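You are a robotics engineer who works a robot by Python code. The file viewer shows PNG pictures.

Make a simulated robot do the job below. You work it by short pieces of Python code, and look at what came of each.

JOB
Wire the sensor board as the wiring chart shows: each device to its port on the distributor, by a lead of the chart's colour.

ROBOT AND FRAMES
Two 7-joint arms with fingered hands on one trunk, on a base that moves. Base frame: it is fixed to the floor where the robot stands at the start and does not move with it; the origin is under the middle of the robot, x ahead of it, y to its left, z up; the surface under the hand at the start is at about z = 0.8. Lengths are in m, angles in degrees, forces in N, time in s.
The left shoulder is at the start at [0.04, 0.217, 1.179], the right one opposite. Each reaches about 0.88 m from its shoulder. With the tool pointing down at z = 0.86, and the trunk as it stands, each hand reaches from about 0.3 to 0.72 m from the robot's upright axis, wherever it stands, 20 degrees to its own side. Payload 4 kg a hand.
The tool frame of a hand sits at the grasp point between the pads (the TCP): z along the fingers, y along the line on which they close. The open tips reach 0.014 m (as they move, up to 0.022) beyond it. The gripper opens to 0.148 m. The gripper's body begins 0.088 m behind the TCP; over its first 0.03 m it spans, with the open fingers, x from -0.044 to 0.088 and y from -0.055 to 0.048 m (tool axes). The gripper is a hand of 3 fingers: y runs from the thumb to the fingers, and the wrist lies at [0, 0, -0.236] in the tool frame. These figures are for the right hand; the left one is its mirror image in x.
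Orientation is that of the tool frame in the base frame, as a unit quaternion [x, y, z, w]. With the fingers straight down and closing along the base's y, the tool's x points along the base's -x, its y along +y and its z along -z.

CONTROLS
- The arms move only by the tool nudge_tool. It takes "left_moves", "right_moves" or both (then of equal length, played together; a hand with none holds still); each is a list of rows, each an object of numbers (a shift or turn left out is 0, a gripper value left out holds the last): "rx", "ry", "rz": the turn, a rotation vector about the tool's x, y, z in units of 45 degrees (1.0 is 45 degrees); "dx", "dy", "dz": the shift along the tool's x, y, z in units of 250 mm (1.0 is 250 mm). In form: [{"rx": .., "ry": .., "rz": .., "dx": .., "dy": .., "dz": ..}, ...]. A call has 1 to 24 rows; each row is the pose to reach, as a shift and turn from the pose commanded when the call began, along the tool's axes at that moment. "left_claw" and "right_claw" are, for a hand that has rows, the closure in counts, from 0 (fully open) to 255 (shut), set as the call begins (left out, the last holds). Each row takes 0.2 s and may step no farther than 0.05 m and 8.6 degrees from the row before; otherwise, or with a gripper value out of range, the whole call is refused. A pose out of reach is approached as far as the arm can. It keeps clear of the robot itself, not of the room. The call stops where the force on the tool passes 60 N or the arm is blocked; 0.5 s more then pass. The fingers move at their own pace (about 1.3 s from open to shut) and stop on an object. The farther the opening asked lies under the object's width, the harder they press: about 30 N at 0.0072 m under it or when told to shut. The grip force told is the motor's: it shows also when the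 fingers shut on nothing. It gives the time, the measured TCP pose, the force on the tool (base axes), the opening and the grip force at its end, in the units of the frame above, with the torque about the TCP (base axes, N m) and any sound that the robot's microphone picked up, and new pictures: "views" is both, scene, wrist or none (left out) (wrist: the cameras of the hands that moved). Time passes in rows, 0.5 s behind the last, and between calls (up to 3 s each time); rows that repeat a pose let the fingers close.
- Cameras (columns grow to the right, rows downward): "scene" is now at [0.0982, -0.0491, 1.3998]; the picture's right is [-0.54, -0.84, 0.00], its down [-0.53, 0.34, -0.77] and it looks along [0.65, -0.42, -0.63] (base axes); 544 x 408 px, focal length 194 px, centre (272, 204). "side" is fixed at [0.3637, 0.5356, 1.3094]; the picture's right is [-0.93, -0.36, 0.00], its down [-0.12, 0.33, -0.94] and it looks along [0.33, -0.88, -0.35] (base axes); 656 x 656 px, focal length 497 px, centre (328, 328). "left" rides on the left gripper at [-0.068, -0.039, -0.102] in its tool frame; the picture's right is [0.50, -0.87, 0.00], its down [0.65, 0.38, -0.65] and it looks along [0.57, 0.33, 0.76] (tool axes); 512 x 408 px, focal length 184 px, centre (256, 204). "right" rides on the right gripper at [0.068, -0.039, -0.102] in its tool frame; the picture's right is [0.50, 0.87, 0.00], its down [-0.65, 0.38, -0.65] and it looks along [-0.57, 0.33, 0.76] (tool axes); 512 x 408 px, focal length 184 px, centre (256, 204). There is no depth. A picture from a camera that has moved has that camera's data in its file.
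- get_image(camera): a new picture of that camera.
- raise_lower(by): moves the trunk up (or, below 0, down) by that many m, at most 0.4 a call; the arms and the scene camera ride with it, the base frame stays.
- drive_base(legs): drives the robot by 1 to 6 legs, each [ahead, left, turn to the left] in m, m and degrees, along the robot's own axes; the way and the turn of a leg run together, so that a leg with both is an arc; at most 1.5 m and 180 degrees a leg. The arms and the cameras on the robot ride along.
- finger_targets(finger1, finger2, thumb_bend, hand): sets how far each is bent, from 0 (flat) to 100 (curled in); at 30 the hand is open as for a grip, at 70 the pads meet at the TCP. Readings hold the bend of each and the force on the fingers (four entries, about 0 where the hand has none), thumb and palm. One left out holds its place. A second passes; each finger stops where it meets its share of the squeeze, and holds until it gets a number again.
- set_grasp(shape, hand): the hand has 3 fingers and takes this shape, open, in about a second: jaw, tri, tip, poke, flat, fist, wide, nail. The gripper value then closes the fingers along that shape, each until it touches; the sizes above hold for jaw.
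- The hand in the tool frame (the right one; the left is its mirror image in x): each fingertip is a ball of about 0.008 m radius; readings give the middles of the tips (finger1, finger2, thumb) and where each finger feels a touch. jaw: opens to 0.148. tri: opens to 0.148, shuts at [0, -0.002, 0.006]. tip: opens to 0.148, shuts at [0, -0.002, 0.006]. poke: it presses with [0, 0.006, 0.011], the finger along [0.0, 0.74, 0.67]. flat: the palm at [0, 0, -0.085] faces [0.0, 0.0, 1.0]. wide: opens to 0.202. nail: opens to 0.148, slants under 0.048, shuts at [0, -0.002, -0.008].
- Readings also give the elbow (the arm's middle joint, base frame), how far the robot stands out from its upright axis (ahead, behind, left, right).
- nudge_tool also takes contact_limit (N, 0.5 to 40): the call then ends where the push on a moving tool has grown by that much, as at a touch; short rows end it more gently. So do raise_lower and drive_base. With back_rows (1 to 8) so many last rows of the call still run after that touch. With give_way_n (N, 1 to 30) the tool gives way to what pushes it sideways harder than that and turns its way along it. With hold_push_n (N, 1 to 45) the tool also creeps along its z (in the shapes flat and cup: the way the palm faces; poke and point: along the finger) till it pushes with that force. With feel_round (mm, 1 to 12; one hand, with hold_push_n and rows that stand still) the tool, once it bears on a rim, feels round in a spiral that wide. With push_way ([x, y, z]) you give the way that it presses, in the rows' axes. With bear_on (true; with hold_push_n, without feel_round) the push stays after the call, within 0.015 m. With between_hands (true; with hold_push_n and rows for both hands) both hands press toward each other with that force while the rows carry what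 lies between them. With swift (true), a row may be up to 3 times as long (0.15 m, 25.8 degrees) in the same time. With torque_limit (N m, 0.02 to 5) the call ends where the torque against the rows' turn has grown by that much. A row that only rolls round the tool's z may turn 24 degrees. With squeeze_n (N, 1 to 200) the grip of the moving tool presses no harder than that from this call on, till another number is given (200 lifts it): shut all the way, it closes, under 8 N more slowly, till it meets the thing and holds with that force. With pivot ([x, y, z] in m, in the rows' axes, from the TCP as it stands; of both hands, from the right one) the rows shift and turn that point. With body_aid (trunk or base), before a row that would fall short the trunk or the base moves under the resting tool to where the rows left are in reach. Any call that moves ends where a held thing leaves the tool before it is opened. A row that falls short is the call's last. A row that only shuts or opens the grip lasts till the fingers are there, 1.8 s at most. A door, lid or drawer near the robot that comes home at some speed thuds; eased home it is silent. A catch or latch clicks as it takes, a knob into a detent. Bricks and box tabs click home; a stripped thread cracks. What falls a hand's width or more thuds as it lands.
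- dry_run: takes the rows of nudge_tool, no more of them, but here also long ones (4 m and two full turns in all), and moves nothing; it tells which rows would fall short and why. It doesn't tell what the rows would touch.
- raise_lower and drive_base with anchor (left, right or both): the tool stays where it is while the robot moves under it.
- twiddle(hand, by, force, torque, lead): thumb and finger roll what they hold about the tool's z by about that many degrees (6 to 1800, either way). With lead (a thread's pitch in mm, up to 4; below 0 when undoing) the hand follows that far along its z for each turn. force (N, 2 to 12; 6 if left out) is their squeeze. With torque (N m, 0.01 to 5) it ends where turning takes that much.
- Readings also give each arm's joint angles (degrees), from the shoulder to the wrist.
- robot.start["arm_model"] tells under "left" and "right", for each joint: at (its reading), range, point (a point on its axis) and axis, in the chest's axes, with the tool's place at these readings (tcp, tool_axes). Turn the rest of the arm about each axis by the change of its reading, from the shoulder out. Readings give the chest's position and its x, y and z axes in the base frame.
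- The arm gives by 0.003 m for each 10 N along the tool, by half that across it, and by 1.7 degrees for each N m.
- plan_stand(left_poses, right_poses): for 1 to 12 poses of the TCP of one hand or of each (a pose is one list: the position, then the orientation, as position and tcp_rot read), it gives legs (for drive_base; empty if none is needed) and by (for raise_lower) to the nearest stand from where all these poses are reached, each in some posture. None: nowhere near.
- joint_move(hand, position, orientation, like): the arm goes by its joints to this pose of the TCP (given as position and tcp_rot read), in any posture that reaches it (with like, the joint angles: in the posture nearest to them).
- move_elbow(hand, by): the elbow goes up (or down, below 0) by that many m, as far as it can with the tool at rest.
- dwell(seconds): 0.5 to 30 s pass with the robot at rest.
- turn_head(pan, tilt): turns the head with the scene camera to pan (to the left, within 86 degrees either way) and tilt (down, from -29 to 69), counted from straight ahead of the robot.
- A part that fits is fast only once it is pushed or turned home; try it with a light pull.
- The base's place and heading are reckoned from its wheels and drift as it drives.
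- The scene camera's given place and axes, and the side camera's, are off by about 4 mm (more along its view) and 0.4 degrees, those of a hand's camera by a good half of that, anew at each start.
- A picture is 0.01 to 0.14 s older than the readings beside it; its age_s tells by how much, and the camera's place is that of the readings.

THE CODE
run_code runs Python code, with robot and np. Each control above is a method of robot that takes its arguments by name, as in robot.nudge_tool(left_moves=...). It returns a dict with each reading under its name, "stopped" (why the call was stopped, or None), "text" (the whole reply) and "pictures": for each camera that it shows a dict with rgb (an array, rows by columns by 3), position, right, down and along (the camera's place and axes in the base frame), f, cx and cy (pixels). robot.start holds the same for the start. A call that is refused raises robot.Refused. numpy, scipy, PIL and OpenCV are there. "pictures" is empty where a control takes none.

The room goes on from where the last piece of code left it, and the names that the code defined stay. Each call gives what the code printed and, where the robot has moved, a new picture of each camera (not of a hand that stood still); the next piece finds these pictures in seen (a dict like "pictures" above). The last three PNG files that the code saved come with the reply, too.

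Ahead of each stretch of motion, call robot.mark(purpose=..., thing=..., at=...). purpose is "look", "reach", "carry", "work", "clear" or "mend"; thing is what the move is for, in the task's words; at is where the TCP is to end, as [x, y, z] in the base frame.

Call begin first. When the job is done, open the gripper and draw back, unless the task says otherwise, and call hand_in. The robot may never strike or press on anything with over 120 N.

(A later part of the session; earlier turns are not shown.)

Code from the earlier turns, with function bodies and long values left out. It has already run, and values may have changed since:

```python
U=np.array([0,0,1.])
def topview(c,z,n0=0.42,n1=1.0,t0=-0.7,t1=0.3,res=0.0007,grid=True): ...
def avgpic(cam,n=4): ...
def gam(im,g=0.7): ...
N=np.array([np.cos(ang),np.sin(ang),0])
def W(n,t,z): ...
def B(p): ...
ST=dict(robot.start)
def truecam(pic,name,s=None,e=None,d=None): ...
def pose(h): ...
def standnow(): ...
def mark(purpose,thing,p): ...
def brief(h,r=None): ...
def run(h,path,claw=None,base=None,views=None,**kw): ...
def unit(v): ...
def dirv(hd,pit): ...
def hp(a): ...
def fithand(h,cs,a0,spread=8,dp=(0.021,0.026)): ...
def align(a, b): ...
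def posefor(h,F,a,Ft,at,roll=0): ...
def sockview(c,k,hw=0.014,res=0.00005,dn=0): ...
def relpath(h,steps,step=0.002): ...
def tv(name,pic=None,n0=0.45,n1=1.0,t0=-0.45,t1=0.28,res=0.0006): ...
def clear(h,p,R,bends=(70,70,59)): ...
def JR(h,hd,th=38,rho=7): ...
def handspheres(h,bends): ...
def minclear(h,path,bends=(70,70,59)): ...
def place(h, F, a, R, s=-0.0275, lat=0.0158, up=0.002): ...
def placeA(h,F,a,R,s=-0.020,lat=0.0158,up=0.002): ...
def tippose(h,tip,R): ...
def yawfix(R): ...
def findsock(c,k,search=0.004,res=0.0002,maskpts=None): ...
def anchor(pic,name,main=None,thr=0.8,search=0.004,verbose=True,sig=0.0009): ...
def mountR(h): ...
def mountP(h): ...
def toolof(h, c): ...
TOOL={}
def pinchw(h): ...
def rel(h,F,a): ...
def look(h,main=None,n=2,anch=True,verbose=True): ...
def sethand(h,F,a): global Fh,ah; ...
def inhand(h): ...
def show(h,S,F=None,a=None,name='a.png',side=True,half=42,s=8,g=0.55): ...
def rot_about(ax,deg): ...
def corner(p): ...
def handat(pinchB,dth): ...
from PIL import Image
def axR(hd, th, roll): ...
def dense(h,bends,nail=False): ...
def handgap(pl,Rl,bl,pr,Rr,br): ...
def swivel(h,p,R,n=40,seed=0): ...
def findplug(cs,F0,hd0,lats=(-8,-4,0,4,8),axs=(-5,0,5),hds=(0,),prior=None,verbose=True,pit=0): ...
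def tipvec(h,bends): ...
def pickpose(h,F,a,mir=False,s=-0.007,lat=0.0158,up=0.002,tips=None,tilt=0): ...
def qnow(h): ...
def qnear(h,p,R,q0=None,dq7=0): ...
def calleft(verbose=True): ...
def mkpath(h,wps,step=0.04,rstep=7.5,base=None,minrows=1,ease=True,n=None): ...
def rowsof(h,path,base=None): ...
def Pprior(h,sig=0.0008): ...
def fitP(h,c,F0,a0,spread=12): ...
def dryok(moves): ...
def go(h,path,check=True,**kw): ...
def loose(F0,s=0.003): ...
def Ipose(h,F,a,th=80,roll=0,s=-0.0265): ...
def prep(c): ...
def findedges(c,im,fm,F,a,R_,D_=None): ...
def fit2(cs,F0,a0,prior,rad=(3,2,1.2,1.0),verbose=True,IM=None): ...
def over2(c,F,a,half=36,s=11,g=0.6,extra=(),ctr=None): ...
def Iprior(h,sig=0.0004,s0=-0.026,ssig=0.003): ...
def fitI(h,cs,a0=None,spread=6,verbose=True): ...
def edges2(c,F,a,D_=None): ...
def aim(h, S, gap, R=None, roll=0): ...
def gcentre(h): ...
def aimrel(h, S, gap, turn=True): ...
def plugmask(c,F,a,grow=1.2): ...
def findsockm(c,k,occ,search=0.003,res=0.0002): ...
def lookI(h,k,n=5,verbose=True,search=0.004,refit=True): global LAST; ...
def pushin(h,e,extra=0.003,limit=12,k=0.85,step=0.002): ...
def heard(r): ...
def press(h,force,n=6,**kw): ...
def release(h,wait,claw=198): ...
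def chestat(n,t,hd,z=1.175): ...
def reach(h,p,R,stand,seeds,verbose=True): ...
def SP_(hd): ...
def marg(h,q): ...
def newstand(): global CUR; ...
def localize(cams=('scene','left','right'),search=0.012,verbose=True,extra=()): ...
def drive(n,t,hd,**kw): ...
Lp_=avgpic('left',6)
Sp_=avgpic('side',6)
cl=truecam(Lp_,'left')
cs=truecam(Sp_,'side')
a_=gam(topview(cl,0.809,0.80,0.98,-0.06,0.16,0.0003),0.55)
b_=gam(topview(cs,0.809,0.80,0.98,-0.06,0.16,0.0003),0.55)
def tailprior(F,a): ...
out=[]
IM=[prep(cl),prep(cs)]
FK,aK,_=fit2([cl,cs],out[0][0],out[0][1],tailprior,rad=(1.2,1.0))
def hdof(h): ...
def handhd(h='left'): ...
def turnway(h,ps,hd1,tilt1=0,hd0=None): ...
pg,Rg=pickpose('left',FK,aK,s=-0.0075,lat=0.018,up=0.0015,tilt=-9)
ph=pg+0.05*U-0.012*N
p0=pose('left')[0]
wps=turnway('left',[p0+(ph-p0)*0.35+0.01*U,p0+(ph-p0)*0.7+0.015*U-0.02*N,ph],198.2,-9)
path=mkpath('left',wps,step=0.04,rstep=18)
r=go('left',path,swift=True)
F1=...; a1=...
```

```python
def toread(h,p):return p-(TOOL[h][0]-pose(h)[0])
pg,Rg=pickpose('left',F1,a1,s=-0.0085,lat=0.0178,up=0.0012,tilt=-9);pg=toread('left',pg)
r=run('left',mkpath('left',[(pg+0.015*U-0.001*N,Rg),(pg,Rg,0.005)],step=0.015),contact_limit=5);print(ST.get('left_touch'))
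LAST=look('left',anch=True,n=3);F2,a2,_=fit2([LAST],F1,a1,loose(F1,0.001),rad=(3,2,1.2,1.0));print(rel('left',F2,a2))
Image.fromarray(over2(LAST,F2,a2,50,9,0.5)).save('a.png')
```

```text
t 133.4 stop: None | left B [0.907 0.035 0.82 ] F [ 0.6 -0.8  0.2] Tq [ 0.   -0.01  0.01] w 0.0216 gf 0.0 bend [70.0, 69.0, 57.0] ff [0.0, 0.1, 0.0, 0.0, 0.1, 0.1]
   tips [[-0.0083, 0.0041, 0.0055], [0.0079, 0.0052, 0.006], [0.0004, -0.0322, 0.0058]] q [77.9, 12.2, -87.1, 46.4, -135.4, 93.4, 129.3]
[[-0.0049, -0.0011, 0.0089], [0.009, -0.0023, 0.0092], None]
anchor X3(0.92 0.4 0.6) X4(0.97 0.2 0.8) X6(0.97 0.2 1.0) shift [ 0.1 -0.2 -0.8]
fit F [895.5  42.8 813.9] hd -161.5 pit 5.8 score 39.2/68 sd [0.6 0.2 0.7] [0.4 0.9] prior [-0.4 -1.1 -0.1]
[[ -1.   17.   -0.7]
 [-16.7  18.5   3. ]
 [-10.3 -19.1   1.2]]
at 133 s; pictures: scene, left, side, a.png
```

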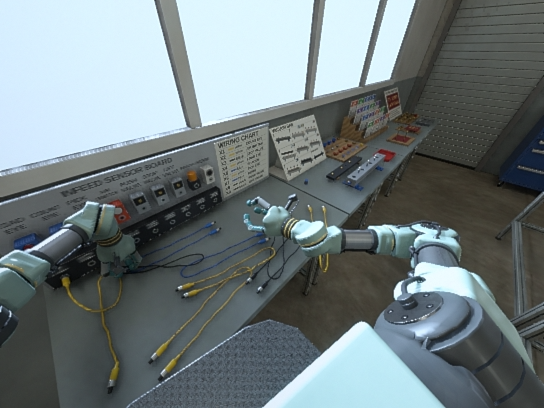

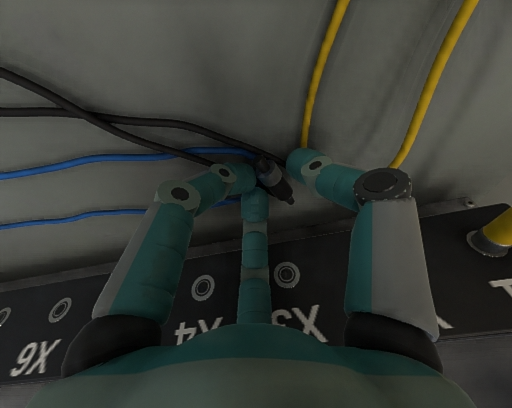

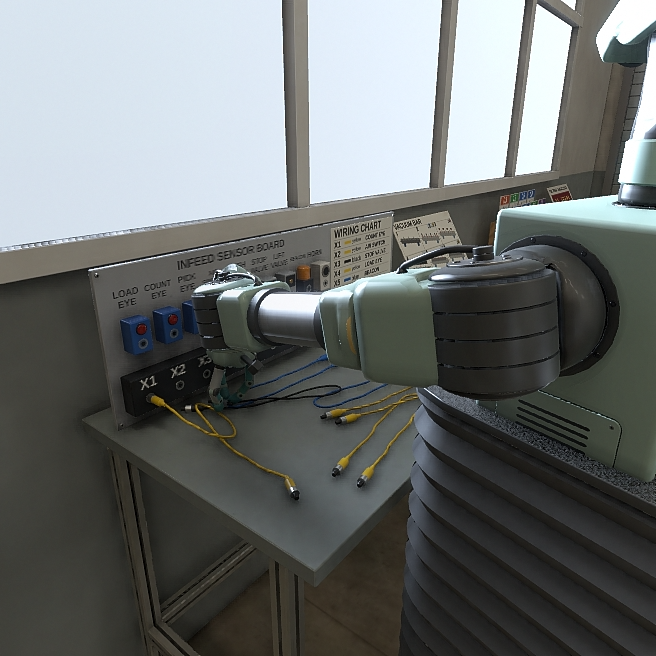

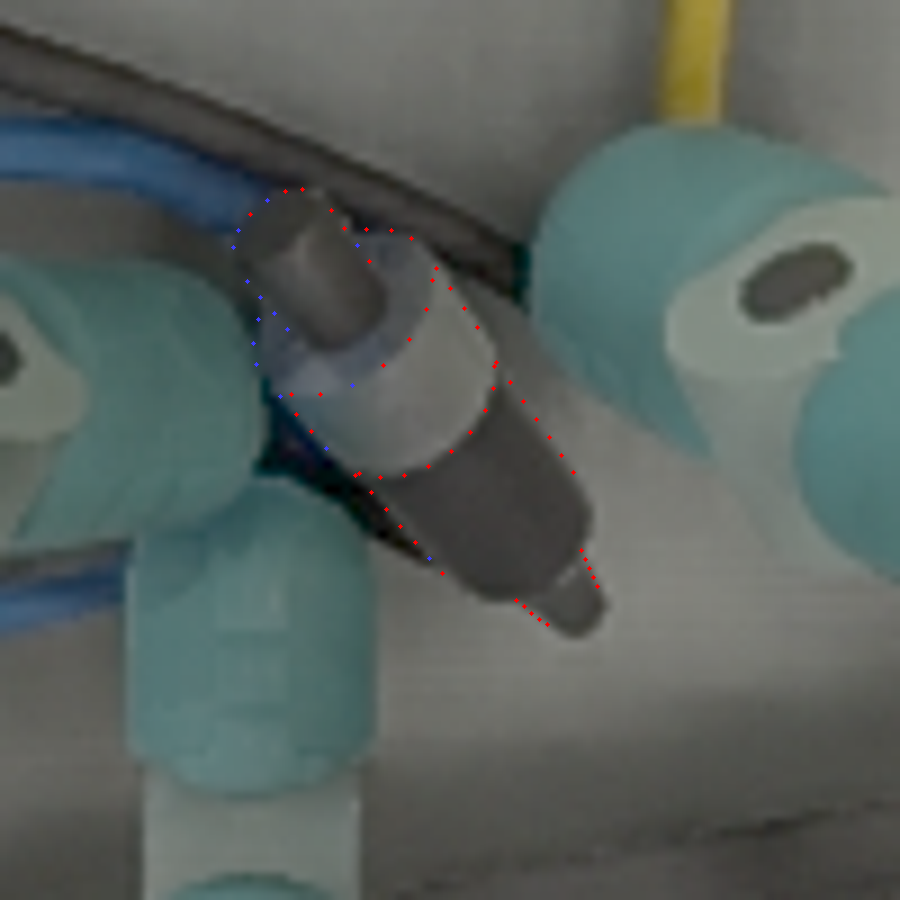

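```python
def upd(r):
    for k in list(ST):
        if k.endswith('_touch') or k=='heard' or k.startswith('stopped in'):del ST[k]
    for k,v in r.items():
        if k!='pictures':ST[k]=v
    return r
upd(robot.finger_targets(thumb_bend=68,hand='left'));brief('left');print(ST.get('left_touch'))
LAST=look('left',anch=False,n=3);F3,a3,_=fit2([LAST],F2+0.004*Rg[:,1],a2,loose(F2+0.004*Rg[:,1],0.0015),rad=(4,3,2,1.2,1.0));print(rel('left',F3,a3))
Image.fromarray(over2(LAST,F3,a3,50,9,0.5)).save('a.png')
```

```text
t 134.8 stop: None | left B [0.907 0.035 0.82 ] F [-0.4 -0.5  0.7] Tq [0.04 0.08 0.  ] w 0.0138 gf 3.2 bend [69.0, 69.0, 66.0] ff [2.3, 0.4, 0.0, 0.0, 3.9, 0.0]
   tips [[-0.007, 0.0058, 0.006], [0.0086, 0.0058, 0.0058], [-0.0001, -0.0218, 0.0088]] q [77.9, 12.2, -87.1, 46.4, -135.4, 93.4, 129.3]
[[-0.0078, -0.0009, 0.0055], [0.0085, -0.0013, 0.0092], [0.0, -0.0157, 0.0085]]
fit F [896.2  40.4 814.4] hd -166.0 pit 1.8 score 17.6/68 sd [0.9 0.3 1. ] [0.5 1.1] prior [-0.1  1.   0.3]
[[ -3.8  15.2  -0.6]
 [-19.1  14.3   2.6]
 [ -9.5 -12.8  -2.1]]
at 135 s; pictures: scene, left, side, a.png
```

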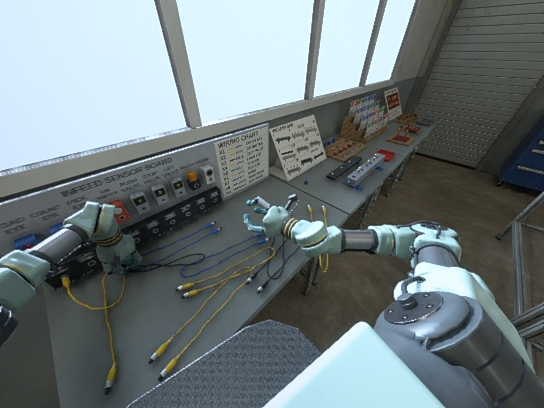

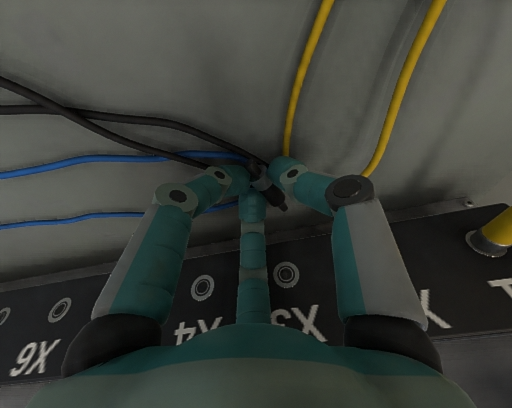

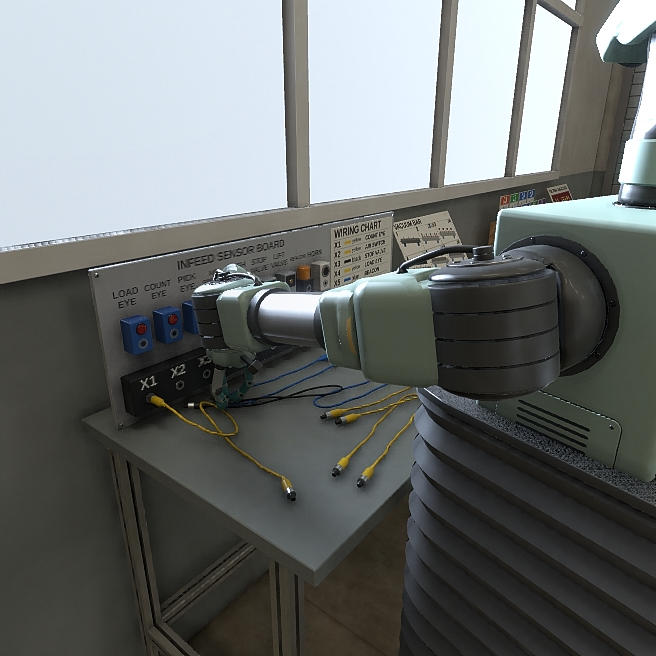

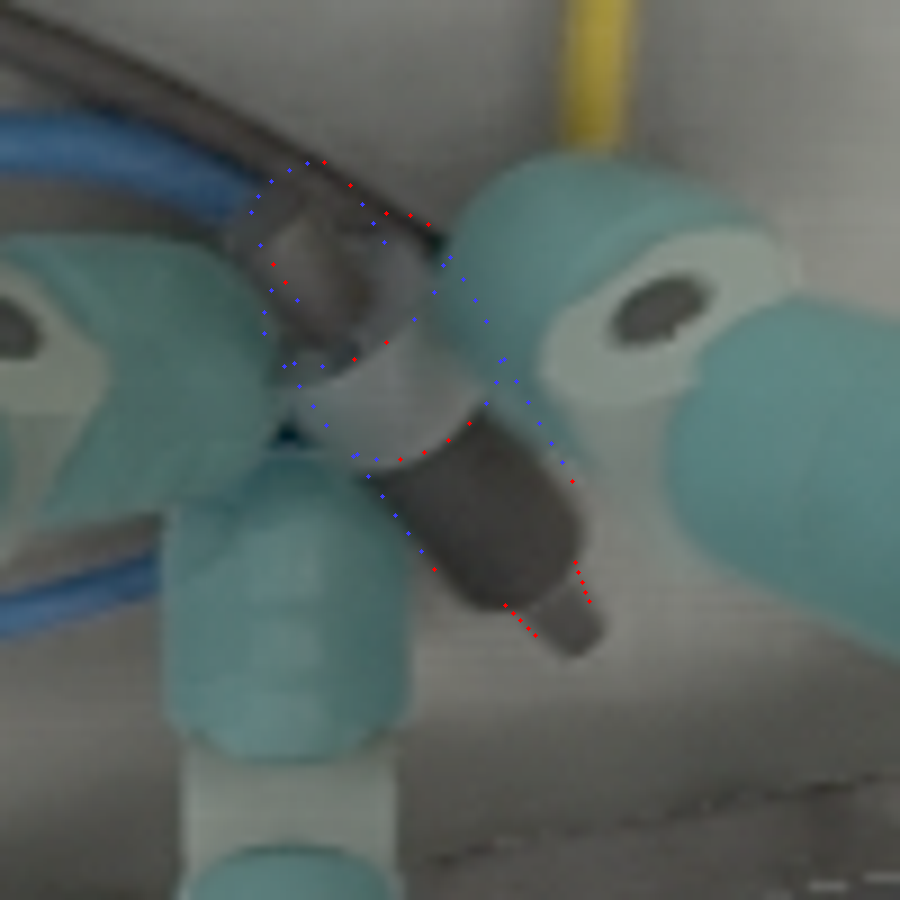

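```python
p0,R0=pose('left');mark('carry','black lead for X3',W(0.79,0.04,0.94))
r=run('left',mkpath('left',[(p0+0.008*U-0.001*N,R0,0.005),(p0+0.028*U-0.012*N,R0,0.012)],ease=False));print(ST.get('left_touch'))
LAST=look('left',anch=False,n=3);show('left',None,side=True,half=45,s=8,g=0.5)
```

```text
t 136.5 stop: None | left B [0.894 0.035 0.848] F [ 0.2 -0.4 -0.1] Tq [ 0.02 -0.02  0.  ] w 0.0138 gf 7.5 bend [67.0, 68.0, 67.0] ff [2.3, 4.9, 0.0, 0.0, 7.4, 0.0]
   tips [[-0.0062, 0.0115, 0.0082], [0.0092, 0.0078, 0.006], [-0.0003, -0.0174, 0.008]] q [80.4, 15.5, -87.9, 55.3, -135.9, 97.4, 132.7]
[[-0.0069, 0.0033, 0.0076], [0.0077, 0.0014, 0.0088], [0.0011, -0.0121, 0.0091]]
at 136 s; pictures: scene, left, side, a.png
```

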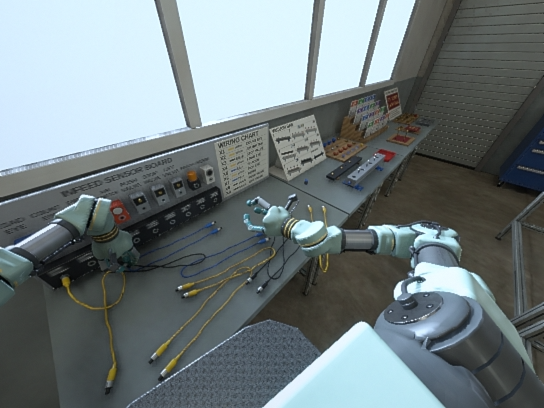

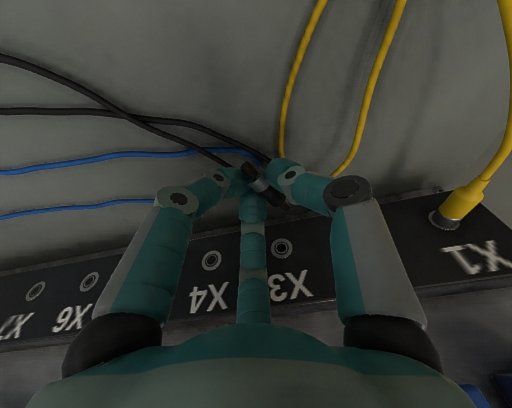

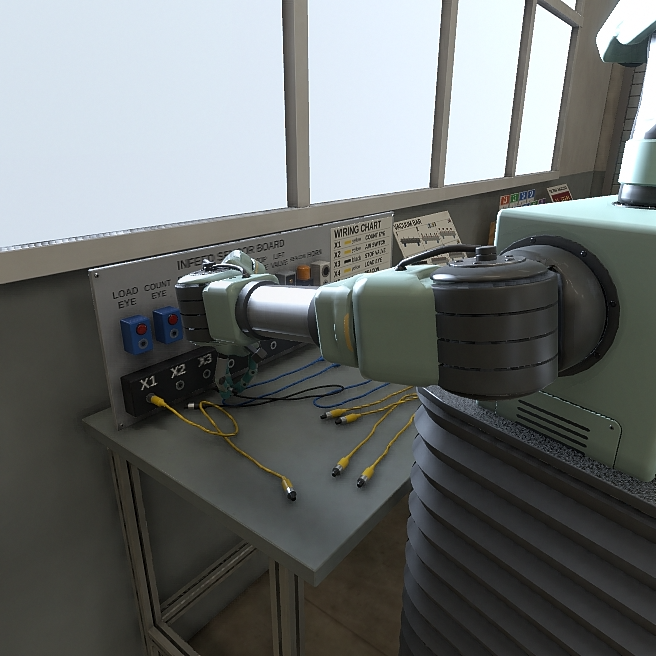

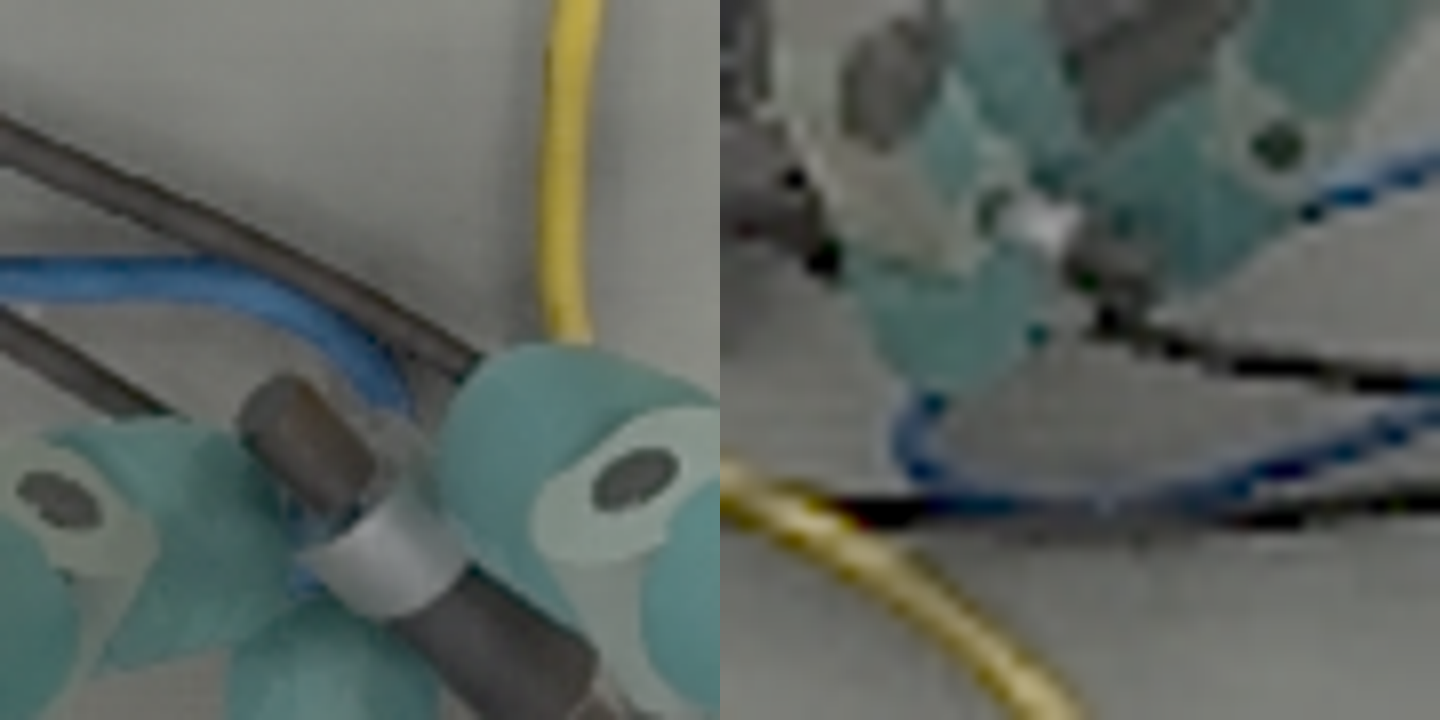

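```python
def Pguess(h='left'):
    p,R=TOOL[h];t=np.array(ST[h+'_fingertips']);sx=1 if h=='right' else -1
    m=(t[0]+t[1])/2;c=t[2]+(m-t[2])*0.47;c[2]+=0.0015
    d=t[0]-t[1];a=unit(np.array([d[0],d[1]*0.7,0]));return p+R@(c+0.0075*a),R@a
Fp=W(0.80,0.025,0.93);Rp=JR('left',-2,-9,0);pp=Fp-Rp@np.array([-0.0075,-0.005,0.009])
p0,R0=pose('left');wps=[(W(0.865,0.033,0.885),JR('left',170,-9,0)),(W(0.82,0.03,0.925),JR('left',90,-9,0)),(pp,Rp)]
path=mkpath('left',wps,step=0.025,rstep=15);print(len(path),minclear('left',path))
mark('carry','black lead for X3',pp)
r=go('left',path,swift=True);print(ST.get('left_touch'))
cl=look('left',anch=False,n=4);cs=truecam(avgpic('side',3),'side');cr=look('right',anch=False,n=3)
def fitPass(cams,h='left',verbose=True):
    F0,a0=Pguess(h);h0,p0=hp(a0);IM=[prep(c) for c in cams];c0=F0-0.0075*a0;out=[]
    def pr(F,a):
        d=c0-F;return np.r_[(d-(d@a)*a)/0.0015,(d@a+0.0075)/0.003]
    for dh in(-8,0,8):
        for dp in(-10,0,10,20):
            a=dirv(h0+dh,p0+dp);out.append(fit2(cams,c0+0.0075*a,a,pr,rad=(4,2.5,1.2),verbose=False,IM=IM))
    b=max(out,key=lambda t:t[2]);return fit2(cams,b[0],b[1],pr,rad=(1.2,1.0),verbose=verbose,IM=IM)[:2]
F3,a3=fitPass([cl,cs]);print(rel('left',F3,a3))
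Image.fromarray(np.hstack([over2(c,F3,a3,32,8,0.5) for c in(cl,cs,cr)])).save('a.png')
```

```text
15 {'dist': 26.6, 'dev': 34.2, 'plate': 62.6, 'table': 51.0}
every row is in reach
left fingertips at the last pose, as now bent (base frame): [[0.782, -0.202, 0.932], [0.767, -0.2, 0.936], [0.766, -0.226, 0.933]]
t 139.9 stop: None | left B [0.795 0.03  0.941] F [ 0.2  0.5 -0.2] Tq [ 0.03  0.01 -0.02] w 0.0138 gf 7.4 bend [67.0, 68.0, 67.0] ff [2.4, 5.0, 0.0, 0.0, 7.4, 0.0]
   tips [[-0.0062, 0.0115, 0.0082], [0.0092, 0.0078, 0.006], [-0.0003, -0.0174, 0.008]] q [98.4, 19.7, -106.5, 69.4, -101.7, 102.1, -63.4]
[[-0.0068, 0.0044, 0.0079], [0.008, 0.0018, 0.008], [0.0011, -0.012, 0.0084]]
fit F [801.2  28.3 933.1] hd 4.3 pit -0.2 score 38.4/130 sd [0.4 0.3 0.6] [0.5 0.9] prior [-0.1 -0.3 -0.6 -0.5]
[[ -0.4  14.8  -1. ]
 [-15.6  12.8   3.5]
 [ -9.4 -13.2   0. ]]
at 140 s; pictures: scene, left, side, a.png
```

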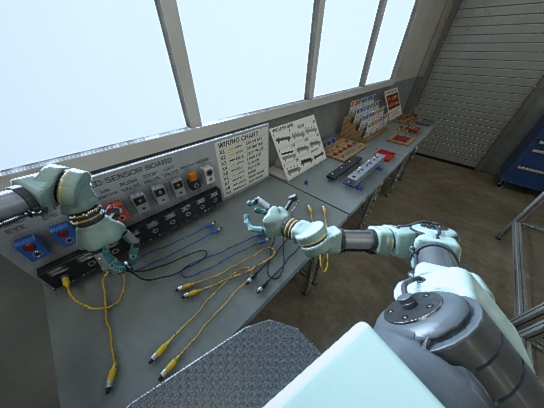

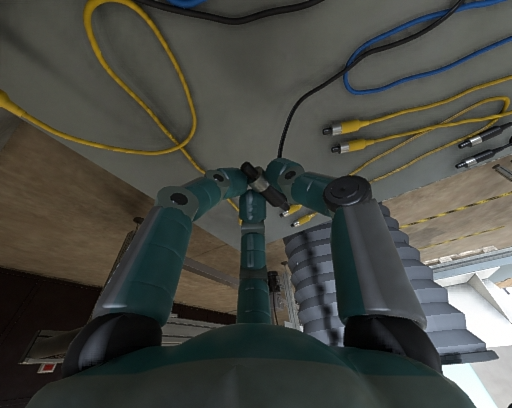

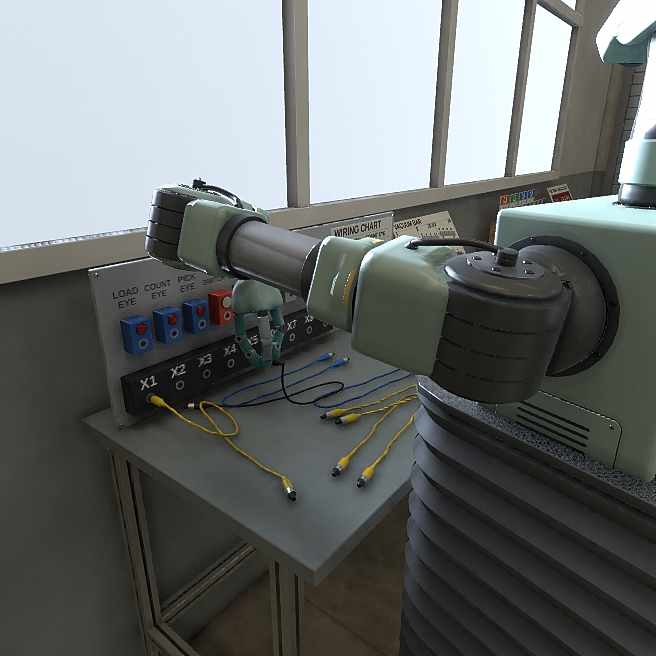

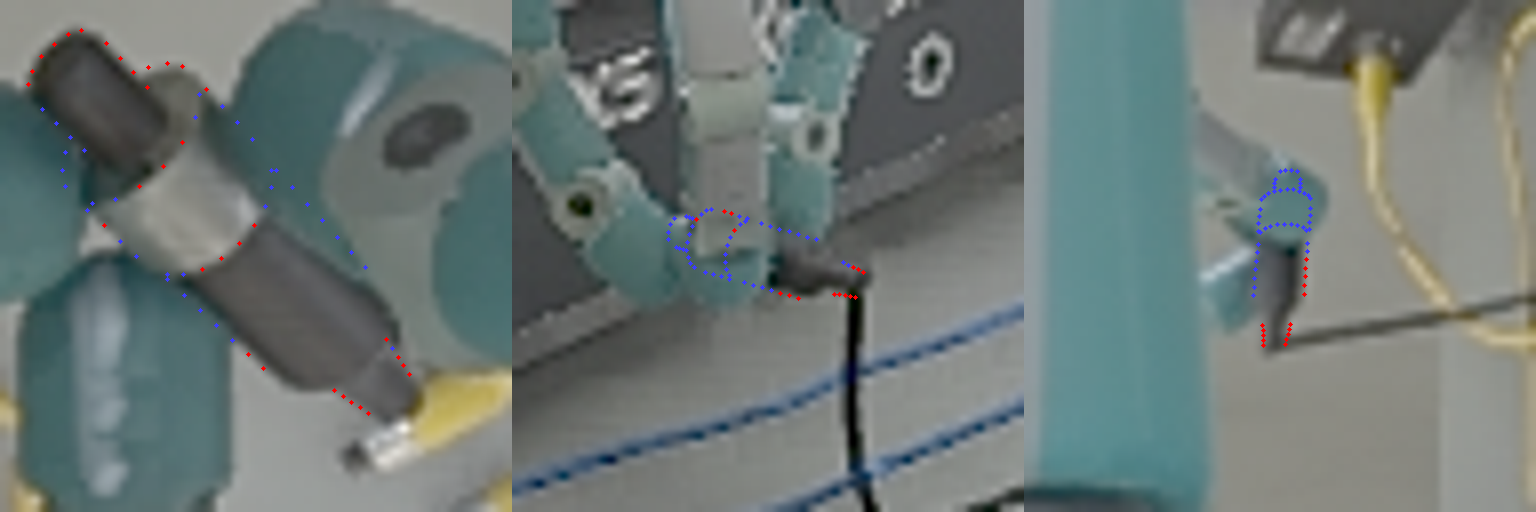

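```python
def take(F,a,via=None,th=80,s=-0.0265,h='right',o='left',close=True):
    pI,RI=Ipose(h,F,a,th=th,s=s);p0,R0=pose(h);l=unit(np.cross(U,a))
    pre=pI-0.06*a+0.018*U;wps=[]
    if via is not None:wps+=via
    elif np.linalg.norm(p0-pre)>0.12:
        u=unit((p0-pre)*[1,1,0]);wps.append((pre-0.012*a+0.06*u+0.018*U,RI))
    wps+=[(pre,RI,0.04),(pI-0.022*a+0.003*U,RI,0.025),(pI,RI,0.012)]
    path=mkpath(h,wps,step=0.045);pl,Rl=pose(o);bl=np.array(ST[o+'_bend'])+[0.5,0.5,-2]
    g=min(handgap(pl,Rl,bl,p,R,(61,61,61))[0] for p,R in path);print('rows',len(path),'gap',round(g*1e3,1),round(handgap(pl,Rl,bl,pI,RI,(67,67,67))[0]*1e3,1))
    if g<0.001:print('too near');return False
    mark('reach',THING,pI);r=go(h,path,claw=198,squeeze_n=25)
    if r is None or r['stopped']:return False
    cr=look(h,anch=False,n=3)
    pr=lambda F_,a_:np.r_[(F_-F)/0.0013,(a_-a)/0.04]
    F4,a4,_=fit2([cr],F,a,pr,rad=(4,2.5,1.2,1.0));t=rel(h,F4,a4);print(t.tolist(),'mean',t.mean(0).round(1))
    Image.fromarray(over2(cr,F4,a4,36,9,0.5)).save('a.png')
    if not close or np.abs(t.mean(0)[1:]).max()>2.5 or abs(t.mean(0)[0]-s*1e3)>2.5:print('not closed');return False
    r=run(h,[pose(h)],claw=255,squeeze_n=25);print(ST.get(h+'_touch'));brief(o);return True
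THING='black lead for X3';VERB=False
ok=take(F3,a3)
```

```text
rows 13 gap 0.8 -2.9
too near
at 140 s; pictures: none, as the robot has not moved
```

```python
def denseT(h,tips,bends):
    s=dense(h,bends);nom=tipvec(h,bends)
    for i in range(3):
        d=np.array(tips[i])-nom[i];w=np.r_[np.linspace(0,0.45,7),np.linspace(0.45,0.8,7),np.linspace(0.8,1,7)]
        s[22*i:22*i+21,:3]+=w[:,None]*d
    return s
def gapP(p,R,b,h='right',o='left'):
    pl,Rl=pose(o);t=np.array(ST[o+'_fingertips']);bl=30+(0.082-np.hypot(t[:,0],t[:,1]))/0.00185
    a=denseT(o,t,bl);b=dense(h,(b,b,b));A=pl+a[:,:3]@Rl.T;Bb=p+b[:,:3]@R.T
    d=np.linalg.norm(A[:,None]-Bb[None],axis=2)-a[:,3,None]-b[None,:,3];i,j=np.unravel_index(d.argmin(),d.shape);return round(d.min()*1e3,1),int(i),int(j)
for ro in(-10,0,10,20):
    for s in(-0.0265,-0.028):
        pI,RI=Ipose('right',F3,a3,roll=ro,s=s);print(ro,s,gapP(pI,RI,61),gapP(pI,RI,67.5))
```

```text
-10 -0.0265 (np.float64(5.1), 41, 42) (np.float64(-1.4), 42, 42)
-10 -0.028 (np.float64(5.9), 41, 42) (np.float64(-0.2), 41, 42)
0 -0.0265 (np.float64(2.5), 38, 64) (np.float64(-1.0), 40, 64)
0 -0.028 (np.float64(2.6), 38, 64) (np.float64(-0.4), 40, 64)
10 -0.0265 (np.float64(-1.4), 35, 63) (np.float64(-3.0), 40, 64)
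10 -0.028 (np.float64(-1.5), 37, 64) (np.float64(-2.3), 40, 64)
20 -0.0265 (np.float64(-6.8), 32, 57) (np.float64(-4.9), 40, 64)
20 -0.028 (np.float64(-6.4), 34, 62) (np.float64(-4.2), 35, 61)
at 140 s; pictures: none, as the robot has not moved
```

```python
def take(F,a,via=None,s=-0.027,h='right',o='left',close=True,ths=(80,84),rolls=(-12,-8,-4,0,4)):
    best=max(((min(gapP(*Ipose(h,F,a,th,ro,s),67.5)[0],gapP(*Ipose(h,F,a,th,ro,s),61)[0]-2,1.5)-0.03*abs(ro)-0.03*(th-80),th,ro) for th in ths for ro in rolls))
    pI,RI=Ipose(h,F,a,best[1],best[2],s);p0,R0=pose(h)
    pre=pI-0.06*a+0.018*U;wps=[]
    if via is not None:wps+=via
    elif np.linalg.norm(p0-pre)>0.12:
        u=unit((p0-pre)*[1,1,0]);wps.append((pre-0.012*a+0.06*u+0.018*U,RI))
    wps+=[(pre,RI,0.04),(pI-0.022*a+0.003*U,RI,0.025),(pI,RI,0.012)]
    path=mkpath(h,wps,step=0.045)
    g=min(gapP(p,R,61)[0] for p,R in path);print('th,roll',best[1:],'rows',len(path),'gap',g,gapP(pI,RI,67.5))
    if g<0.5:print('too near');return False
    mark('reach',THING,pI);r=go(h,path,claw=198,squeeze_n=25)
    if r is None or r['stopped']:return False
    cr=look(h,anch=False,n=3)
    pr=lambda F_,a_:np.r_[(F_-F)/0.0013,(a_-a)/0.04]
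    F4,a4,_=fit2([cr],F,a,pr,rad=(4,2.5,1.2,1.0));t=rel(h,F4,a4);print(t.tolist(),'mean',t.mean(0).round(1))
    Image.fromarray(over2(cr,F4,a4,36,9,0.5)).save('a.png')
    if not close or np.abs(t.mean(0)[1:]).max()>2.5 or abs(t.mean(0)[0]-s*1e3)>2.5:print('not closed');return False
    r=run(h,[pose(h)],claw=255,squeeze_n=25);print(ST.get(h+'_touch'));brief(o);return True
ok=take(F3,a3)
```

```text
th,roll (80, -4) rows 13 gap 4.0 (np.float64(-0.1), 42, 42)
t 143.7 stop: None | right B [0.767 0.027 0.932] F [0.2 0.2 0.2] Tq [-0.   -0.02  0.01] w 0.0336 gf 0.0 bend [61.0, 61.0, 61.0] ff [0.1, 0.0, 0.1, 0.0, 0.0, 0.0]
   tips [[0.0216, 0.0113, 0.0063], [-0.021, 0.0127, 0.0064], [0.0, -0.0241, 0.0054]] q [36.0, 5.1, -68.8, 109.9, -5.7, -84.8, -91.7]
fit F [801.4  28.5 931.9] hd 4.3 pit -0.2 score 19.4/68 sd [1.  0.5 0.6] [1.  0.8] prior [ 0.2  0.2 -0.9  0.   0.   0. ]
[[-29.3, -20.5, -12.2], [-28.9, 22.1, -10.8], [-23.7, -1.3, 24.1]] mean [-27.3   0.1   0.4]
t 145.5 stop: None | right B [0.767 0.027 0.932] F [1.7 1.  0.7] Tq [0.01 0.   0.07] w 0.0129 gf 24.7 bend [68.0, 68.0, 66.0] ff [21.6, 23.7, 0.1, 0.0, 22.4, 0.0]
   tips [[0.0109, 0.006, 0.0054], [-0.0112, 0.007, 0.0051], [-0.0001, -0.0119, 0.0049]] q [36.0, 5.1, -68.8, 110.0, -5.7, -84.8, -91.8]
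[[0.0047, 0.0052, 0.0043], [-0.0081, 0.0038, 0.0064], [-0.0002, -0.0064, 0.0047]]
t 145.5 stop: None | left B [0.794 0.032 0.941] F [-2.6 -2.5  0.9] Tq [-0.03  0.01 -0.01] w 0.0138 gf 8.9 bend [67.0, 68.0, 67.0] ff [2.0, 8.6, 0.0, 0.0, 6.6, 0.0]
   tips [[-0.0074, 0.0113, 0.0085], [0.0081, 0.0082, 0.007], [-0.0003, -0.0174, 0.008]] q [98.5, 19.7, -106.4, 69.6, -101.7, 102.2, -63.2]
at 146 s; pictures: scene, right, side, a.png
```

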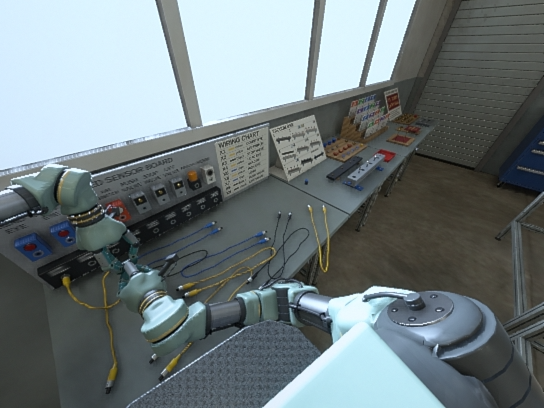

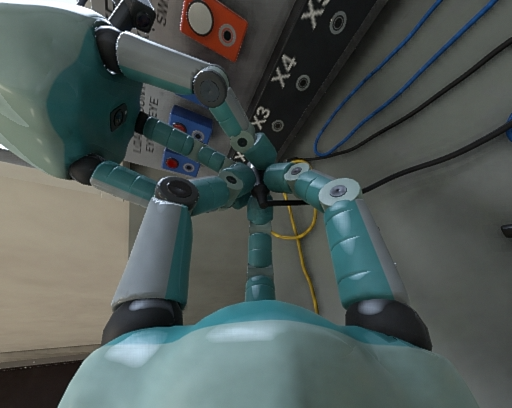

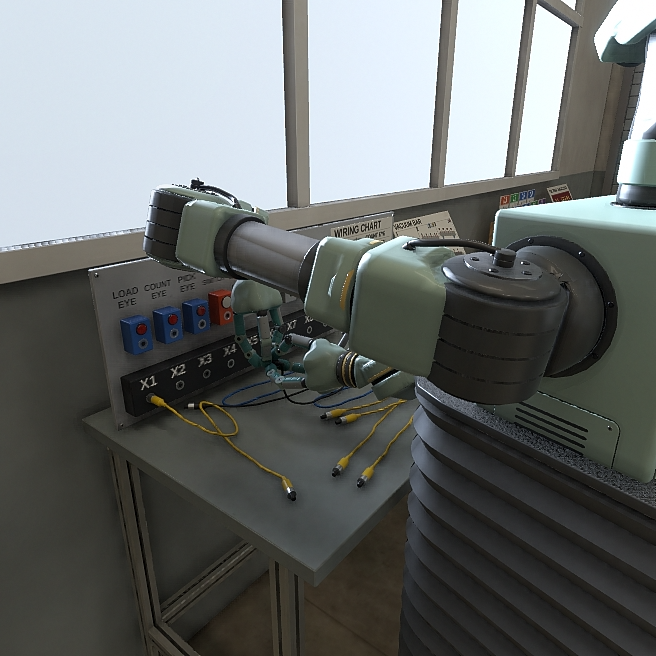

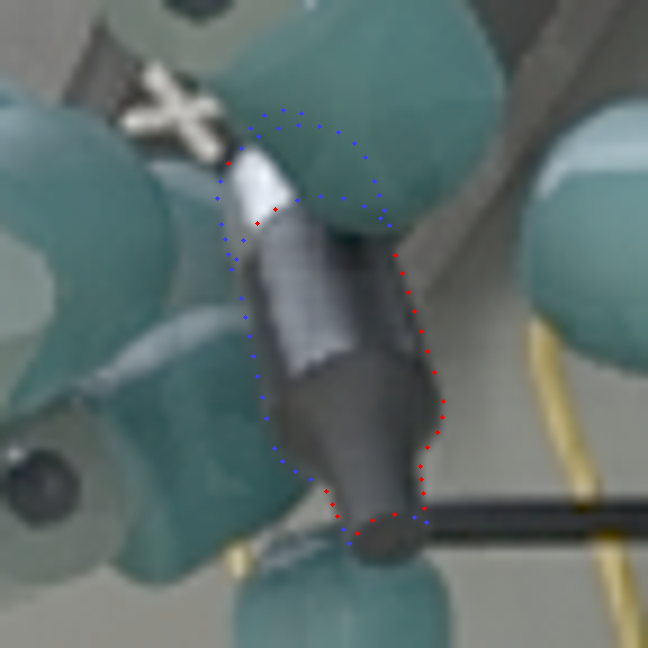

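```python
def letgo(park,h='left',Rk=None,via=None):
    p0,R0=pose(h);mark('clear',THING,park);Rk=R0 if Rk is None else Rk
    upd(robot.finger_targets(finger1=69.3,finger2=69.3,thumb_bend=57,hand=h))
    y=R0[:,1];f=R0[:,0]*(1 if h=='right' else -1);z=-R0[:,2]
    w=[(p0+0.003*y+0.004*f+0.004*z,R0,0.006),(p0+0.004*y+0.008*f+0.03*z,R0,0.02)]+(via or [])+[(park,Rk)]
    r=run(h,mkpath(h,w,step=0.04))
    if r['stopped'] and 'left the tool' in r['stopped']:r=run(h,mkpath(h,w[1:] if (pose(h)[0]-p0)@z<0.022 else w[2:],step=0.04))
    return r
r=letgo(W(0.775,0.10,1.07),Rk=JR('left',10,0,0))
LAST=look('right',anch=False,n=5);F5,a5=fitI('right',LAST);sethand('right',F5,a5)
Image.fromarray(over2(LAST,F5,a5,32,11,0.5)).save('a.png')
cl=look('left',anch=False,n=2);Image.fromarray(tv('side',n0=0.6,t0=-0.3)).save('b.png')
```

```text
t 148.2 stop: stopped in row 4 (left hand): the held thing left the tool; the commanded pose is now the measured one | left B [0.8   0.035 0.949] F [-0.5 -0.9 -0.3] Tq [-0.   -0.03  0.04] w 0.0257 gf 0.0 bend [69.0, 68.0, 56.0] ff [0.0, 0.0, 0.1, 0.0, 0.1, 0.0]
   tips [[-0.0094, 0.0046, 0.0058], [0.011, 0.0051, 0.0049], [-0.0005, -0.0353, 0.0058]] q [99.4, 19.5, -106.8, 67.9, -101.2, 103.3, -65.3]
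t 150.8 stop: None | left B [0.775 0.1   1.071] F [-0.2  0.4 -0.2] Tq [ 0.01 -0.02 -0.02] w 0.025 gf 0.1 bend [69.0, 68.0, 56.0] ff [0.0, 0.0, 0.0, 0.0, 0.2, 0.0]
   tips [[-0.0094, 0.0046, 0.0058], [0.011, 0.0051, 0.0049], [0.0, -0.0336, 0.0067]] q [114.9, 32.2, -105.4, 88.5, -103.8, 108.2, -47.7]
fit F [800.   29.7 930.3] hd 6.3 pit -5.5 score 20.1/68 sd [0.7 0.3 0.4] [0.8 0.6] prior [ 0.7  1.3 -0.5]
  in tool: F [-1.2 -2.3 33.1] a [-0.042 -0.081  0.996] tip [-1.6 -3.  42.7]
at 151 s; pictures: scene, left, side, a.png, b.png
```

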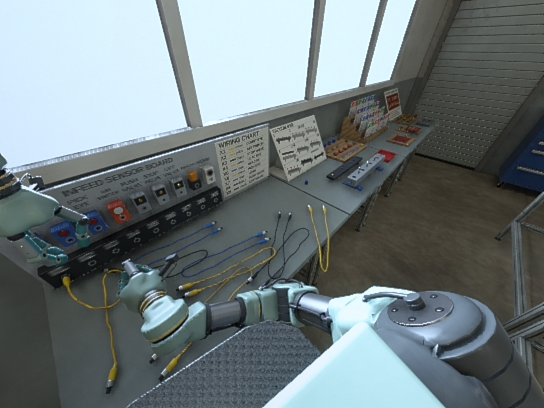

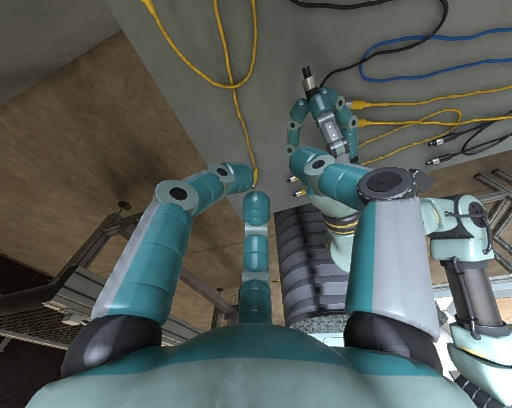

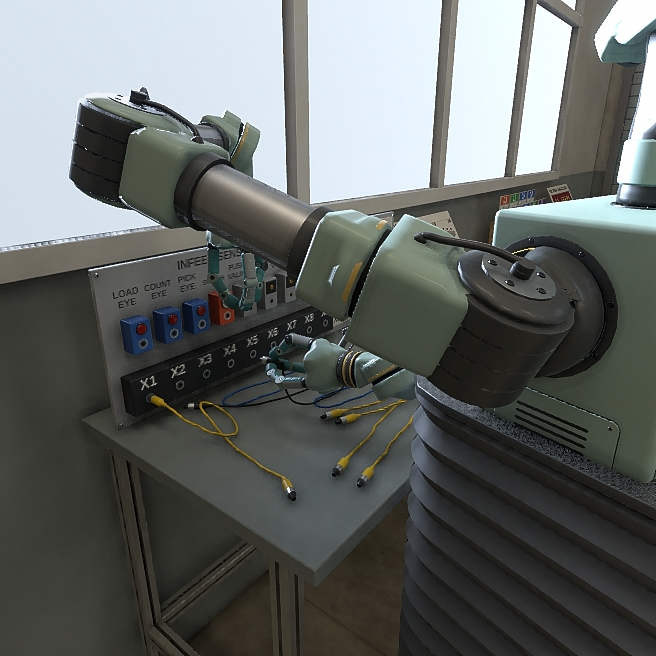

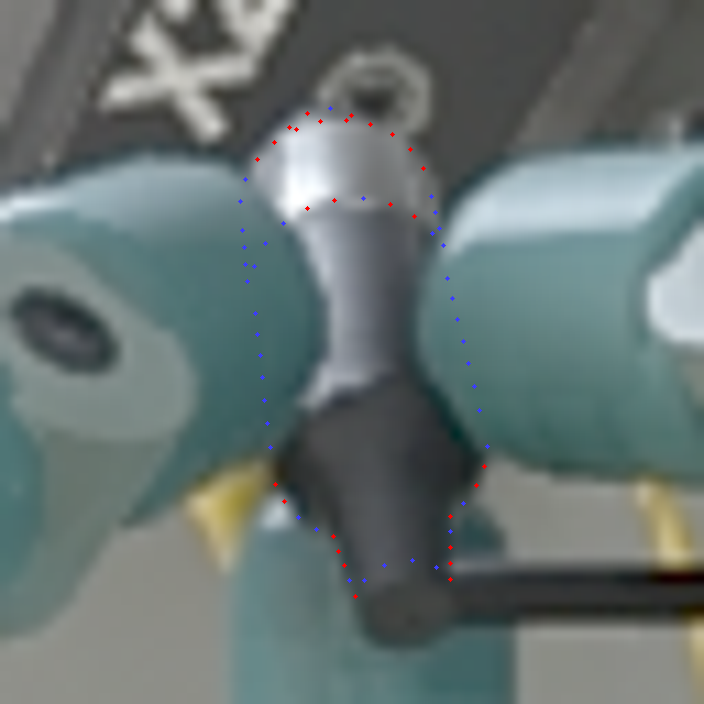

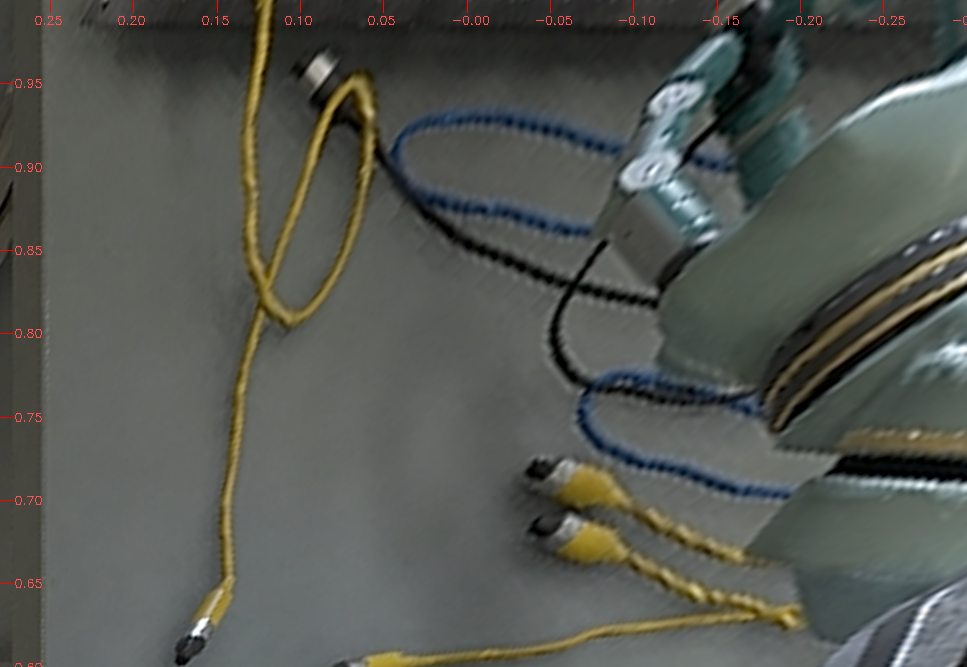

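```python
T0=W(0.92,0.078,0.8075);dr=dirv(-145,0)
def pullpose(moved,hh,hd):
    tail=T0+dr*(moved+np.sqrt(0.585**2-hh**2))+hh*U;R=axR(hd,80,0);return tail+0.014*R[:,2],R
w1=pullpose(0.05,0.36,50);w2=pullpose(0.17,0.44,60);print(B(w1[0]),B(w2[0]))
path=mkpath('right',[(W(0.735,-0.04,0.985),axR(15,80,0)),(W(0.62,-0.15,1.09),axR(35,80,0)),w1],step=0.045)
VERB=True;print(dryok({'right_moves':rowsof('right',path+mkpath('right',[w2],base=w1))}))
print(min(gapP(p,R,67)[0] for p,R in path))
```

```text
[ 0.51  -0.205  1.165] [ 0.472 -0.229  1.245]
right hand would fall short: row 6, 7, 8, 9, 10, 11, 12, 13, 14, 15 (row 6: joint 4 at its end (1 is at the shoulder); short by 0.008 m and 1.0 degrees; another posture of the arm reaches the last pose; with body_aid the robot looks for a place from which the rows are in reach)
right fingertips at the last pose, as now bent (base frame): [[0.397, -0.367, 1.238], [0.382, -0.351, 1.238], [0.392, -0.357, 1.257]]
False
83.3
at 151 s; pictures: scene, side
```

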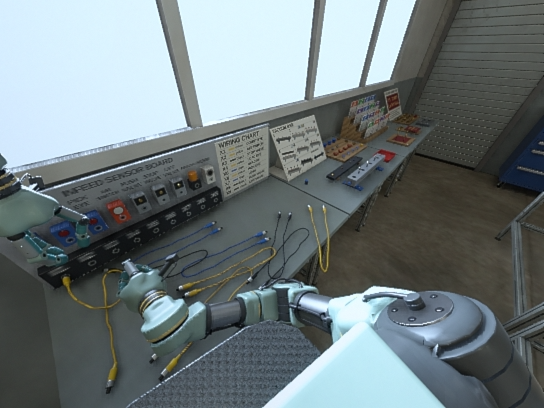

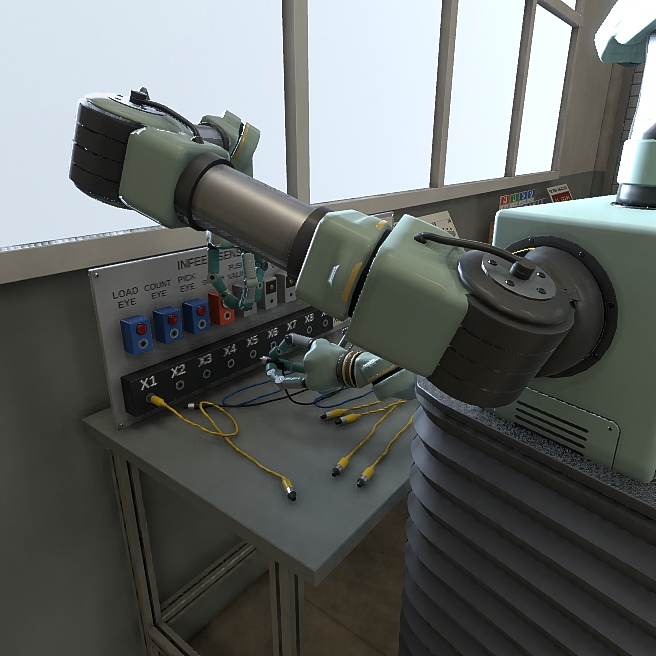

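```python
w1=pullpose(0.05,0.36,72);w2=pullpose(0.17,0.44,78)
path=mkpath('right',[(W(0.735,-0.04,0.985),axR(25,80,0)),(W(0.62,-0.14,1.09),axR(55,80,0)),w1],step=0.045,rstep=8)
if dryok({'right_moves':rowsof('right',path+mkpath('right',[w2],base=w1))}):
    mark('mend','black lead, its far plug out from under the distributor',w2[0])
    r=run('right',path);print(len(path))
    Image.fromarray(tv('side',n0=0.6,t0=-0.3)).save('b.png')
```

```text
every row is in reach
right fingertips at the last pose, as now bent (base frame): [[0.394, -0.361, 1.238], [0.375, -0.351, 1.238], [0.386, -0.353, 1.257]]
t 154.7 stop: None | right B [ 0.507 -0.201  1.166] F [ 0.6 -0.5 -0.3] Tq [0. 0. 0.] w 0.0132 gf 17.0 bend [68.0, 68.0, 66.0] ff [16.1, 16.4, 0.1, 0.0, 15.9, 0.0]
   tips [[0.0114, 0.0062, 0.005], [-0.0115, 0.0073, 0.0049], [0.0001, -0.0121, 0.0051]] q [140.8, 82.3, -137.0, 128.9, -19.7, 49.9, -94.2]
12
at 155 s; pictures: scene, right, side, b.png
```

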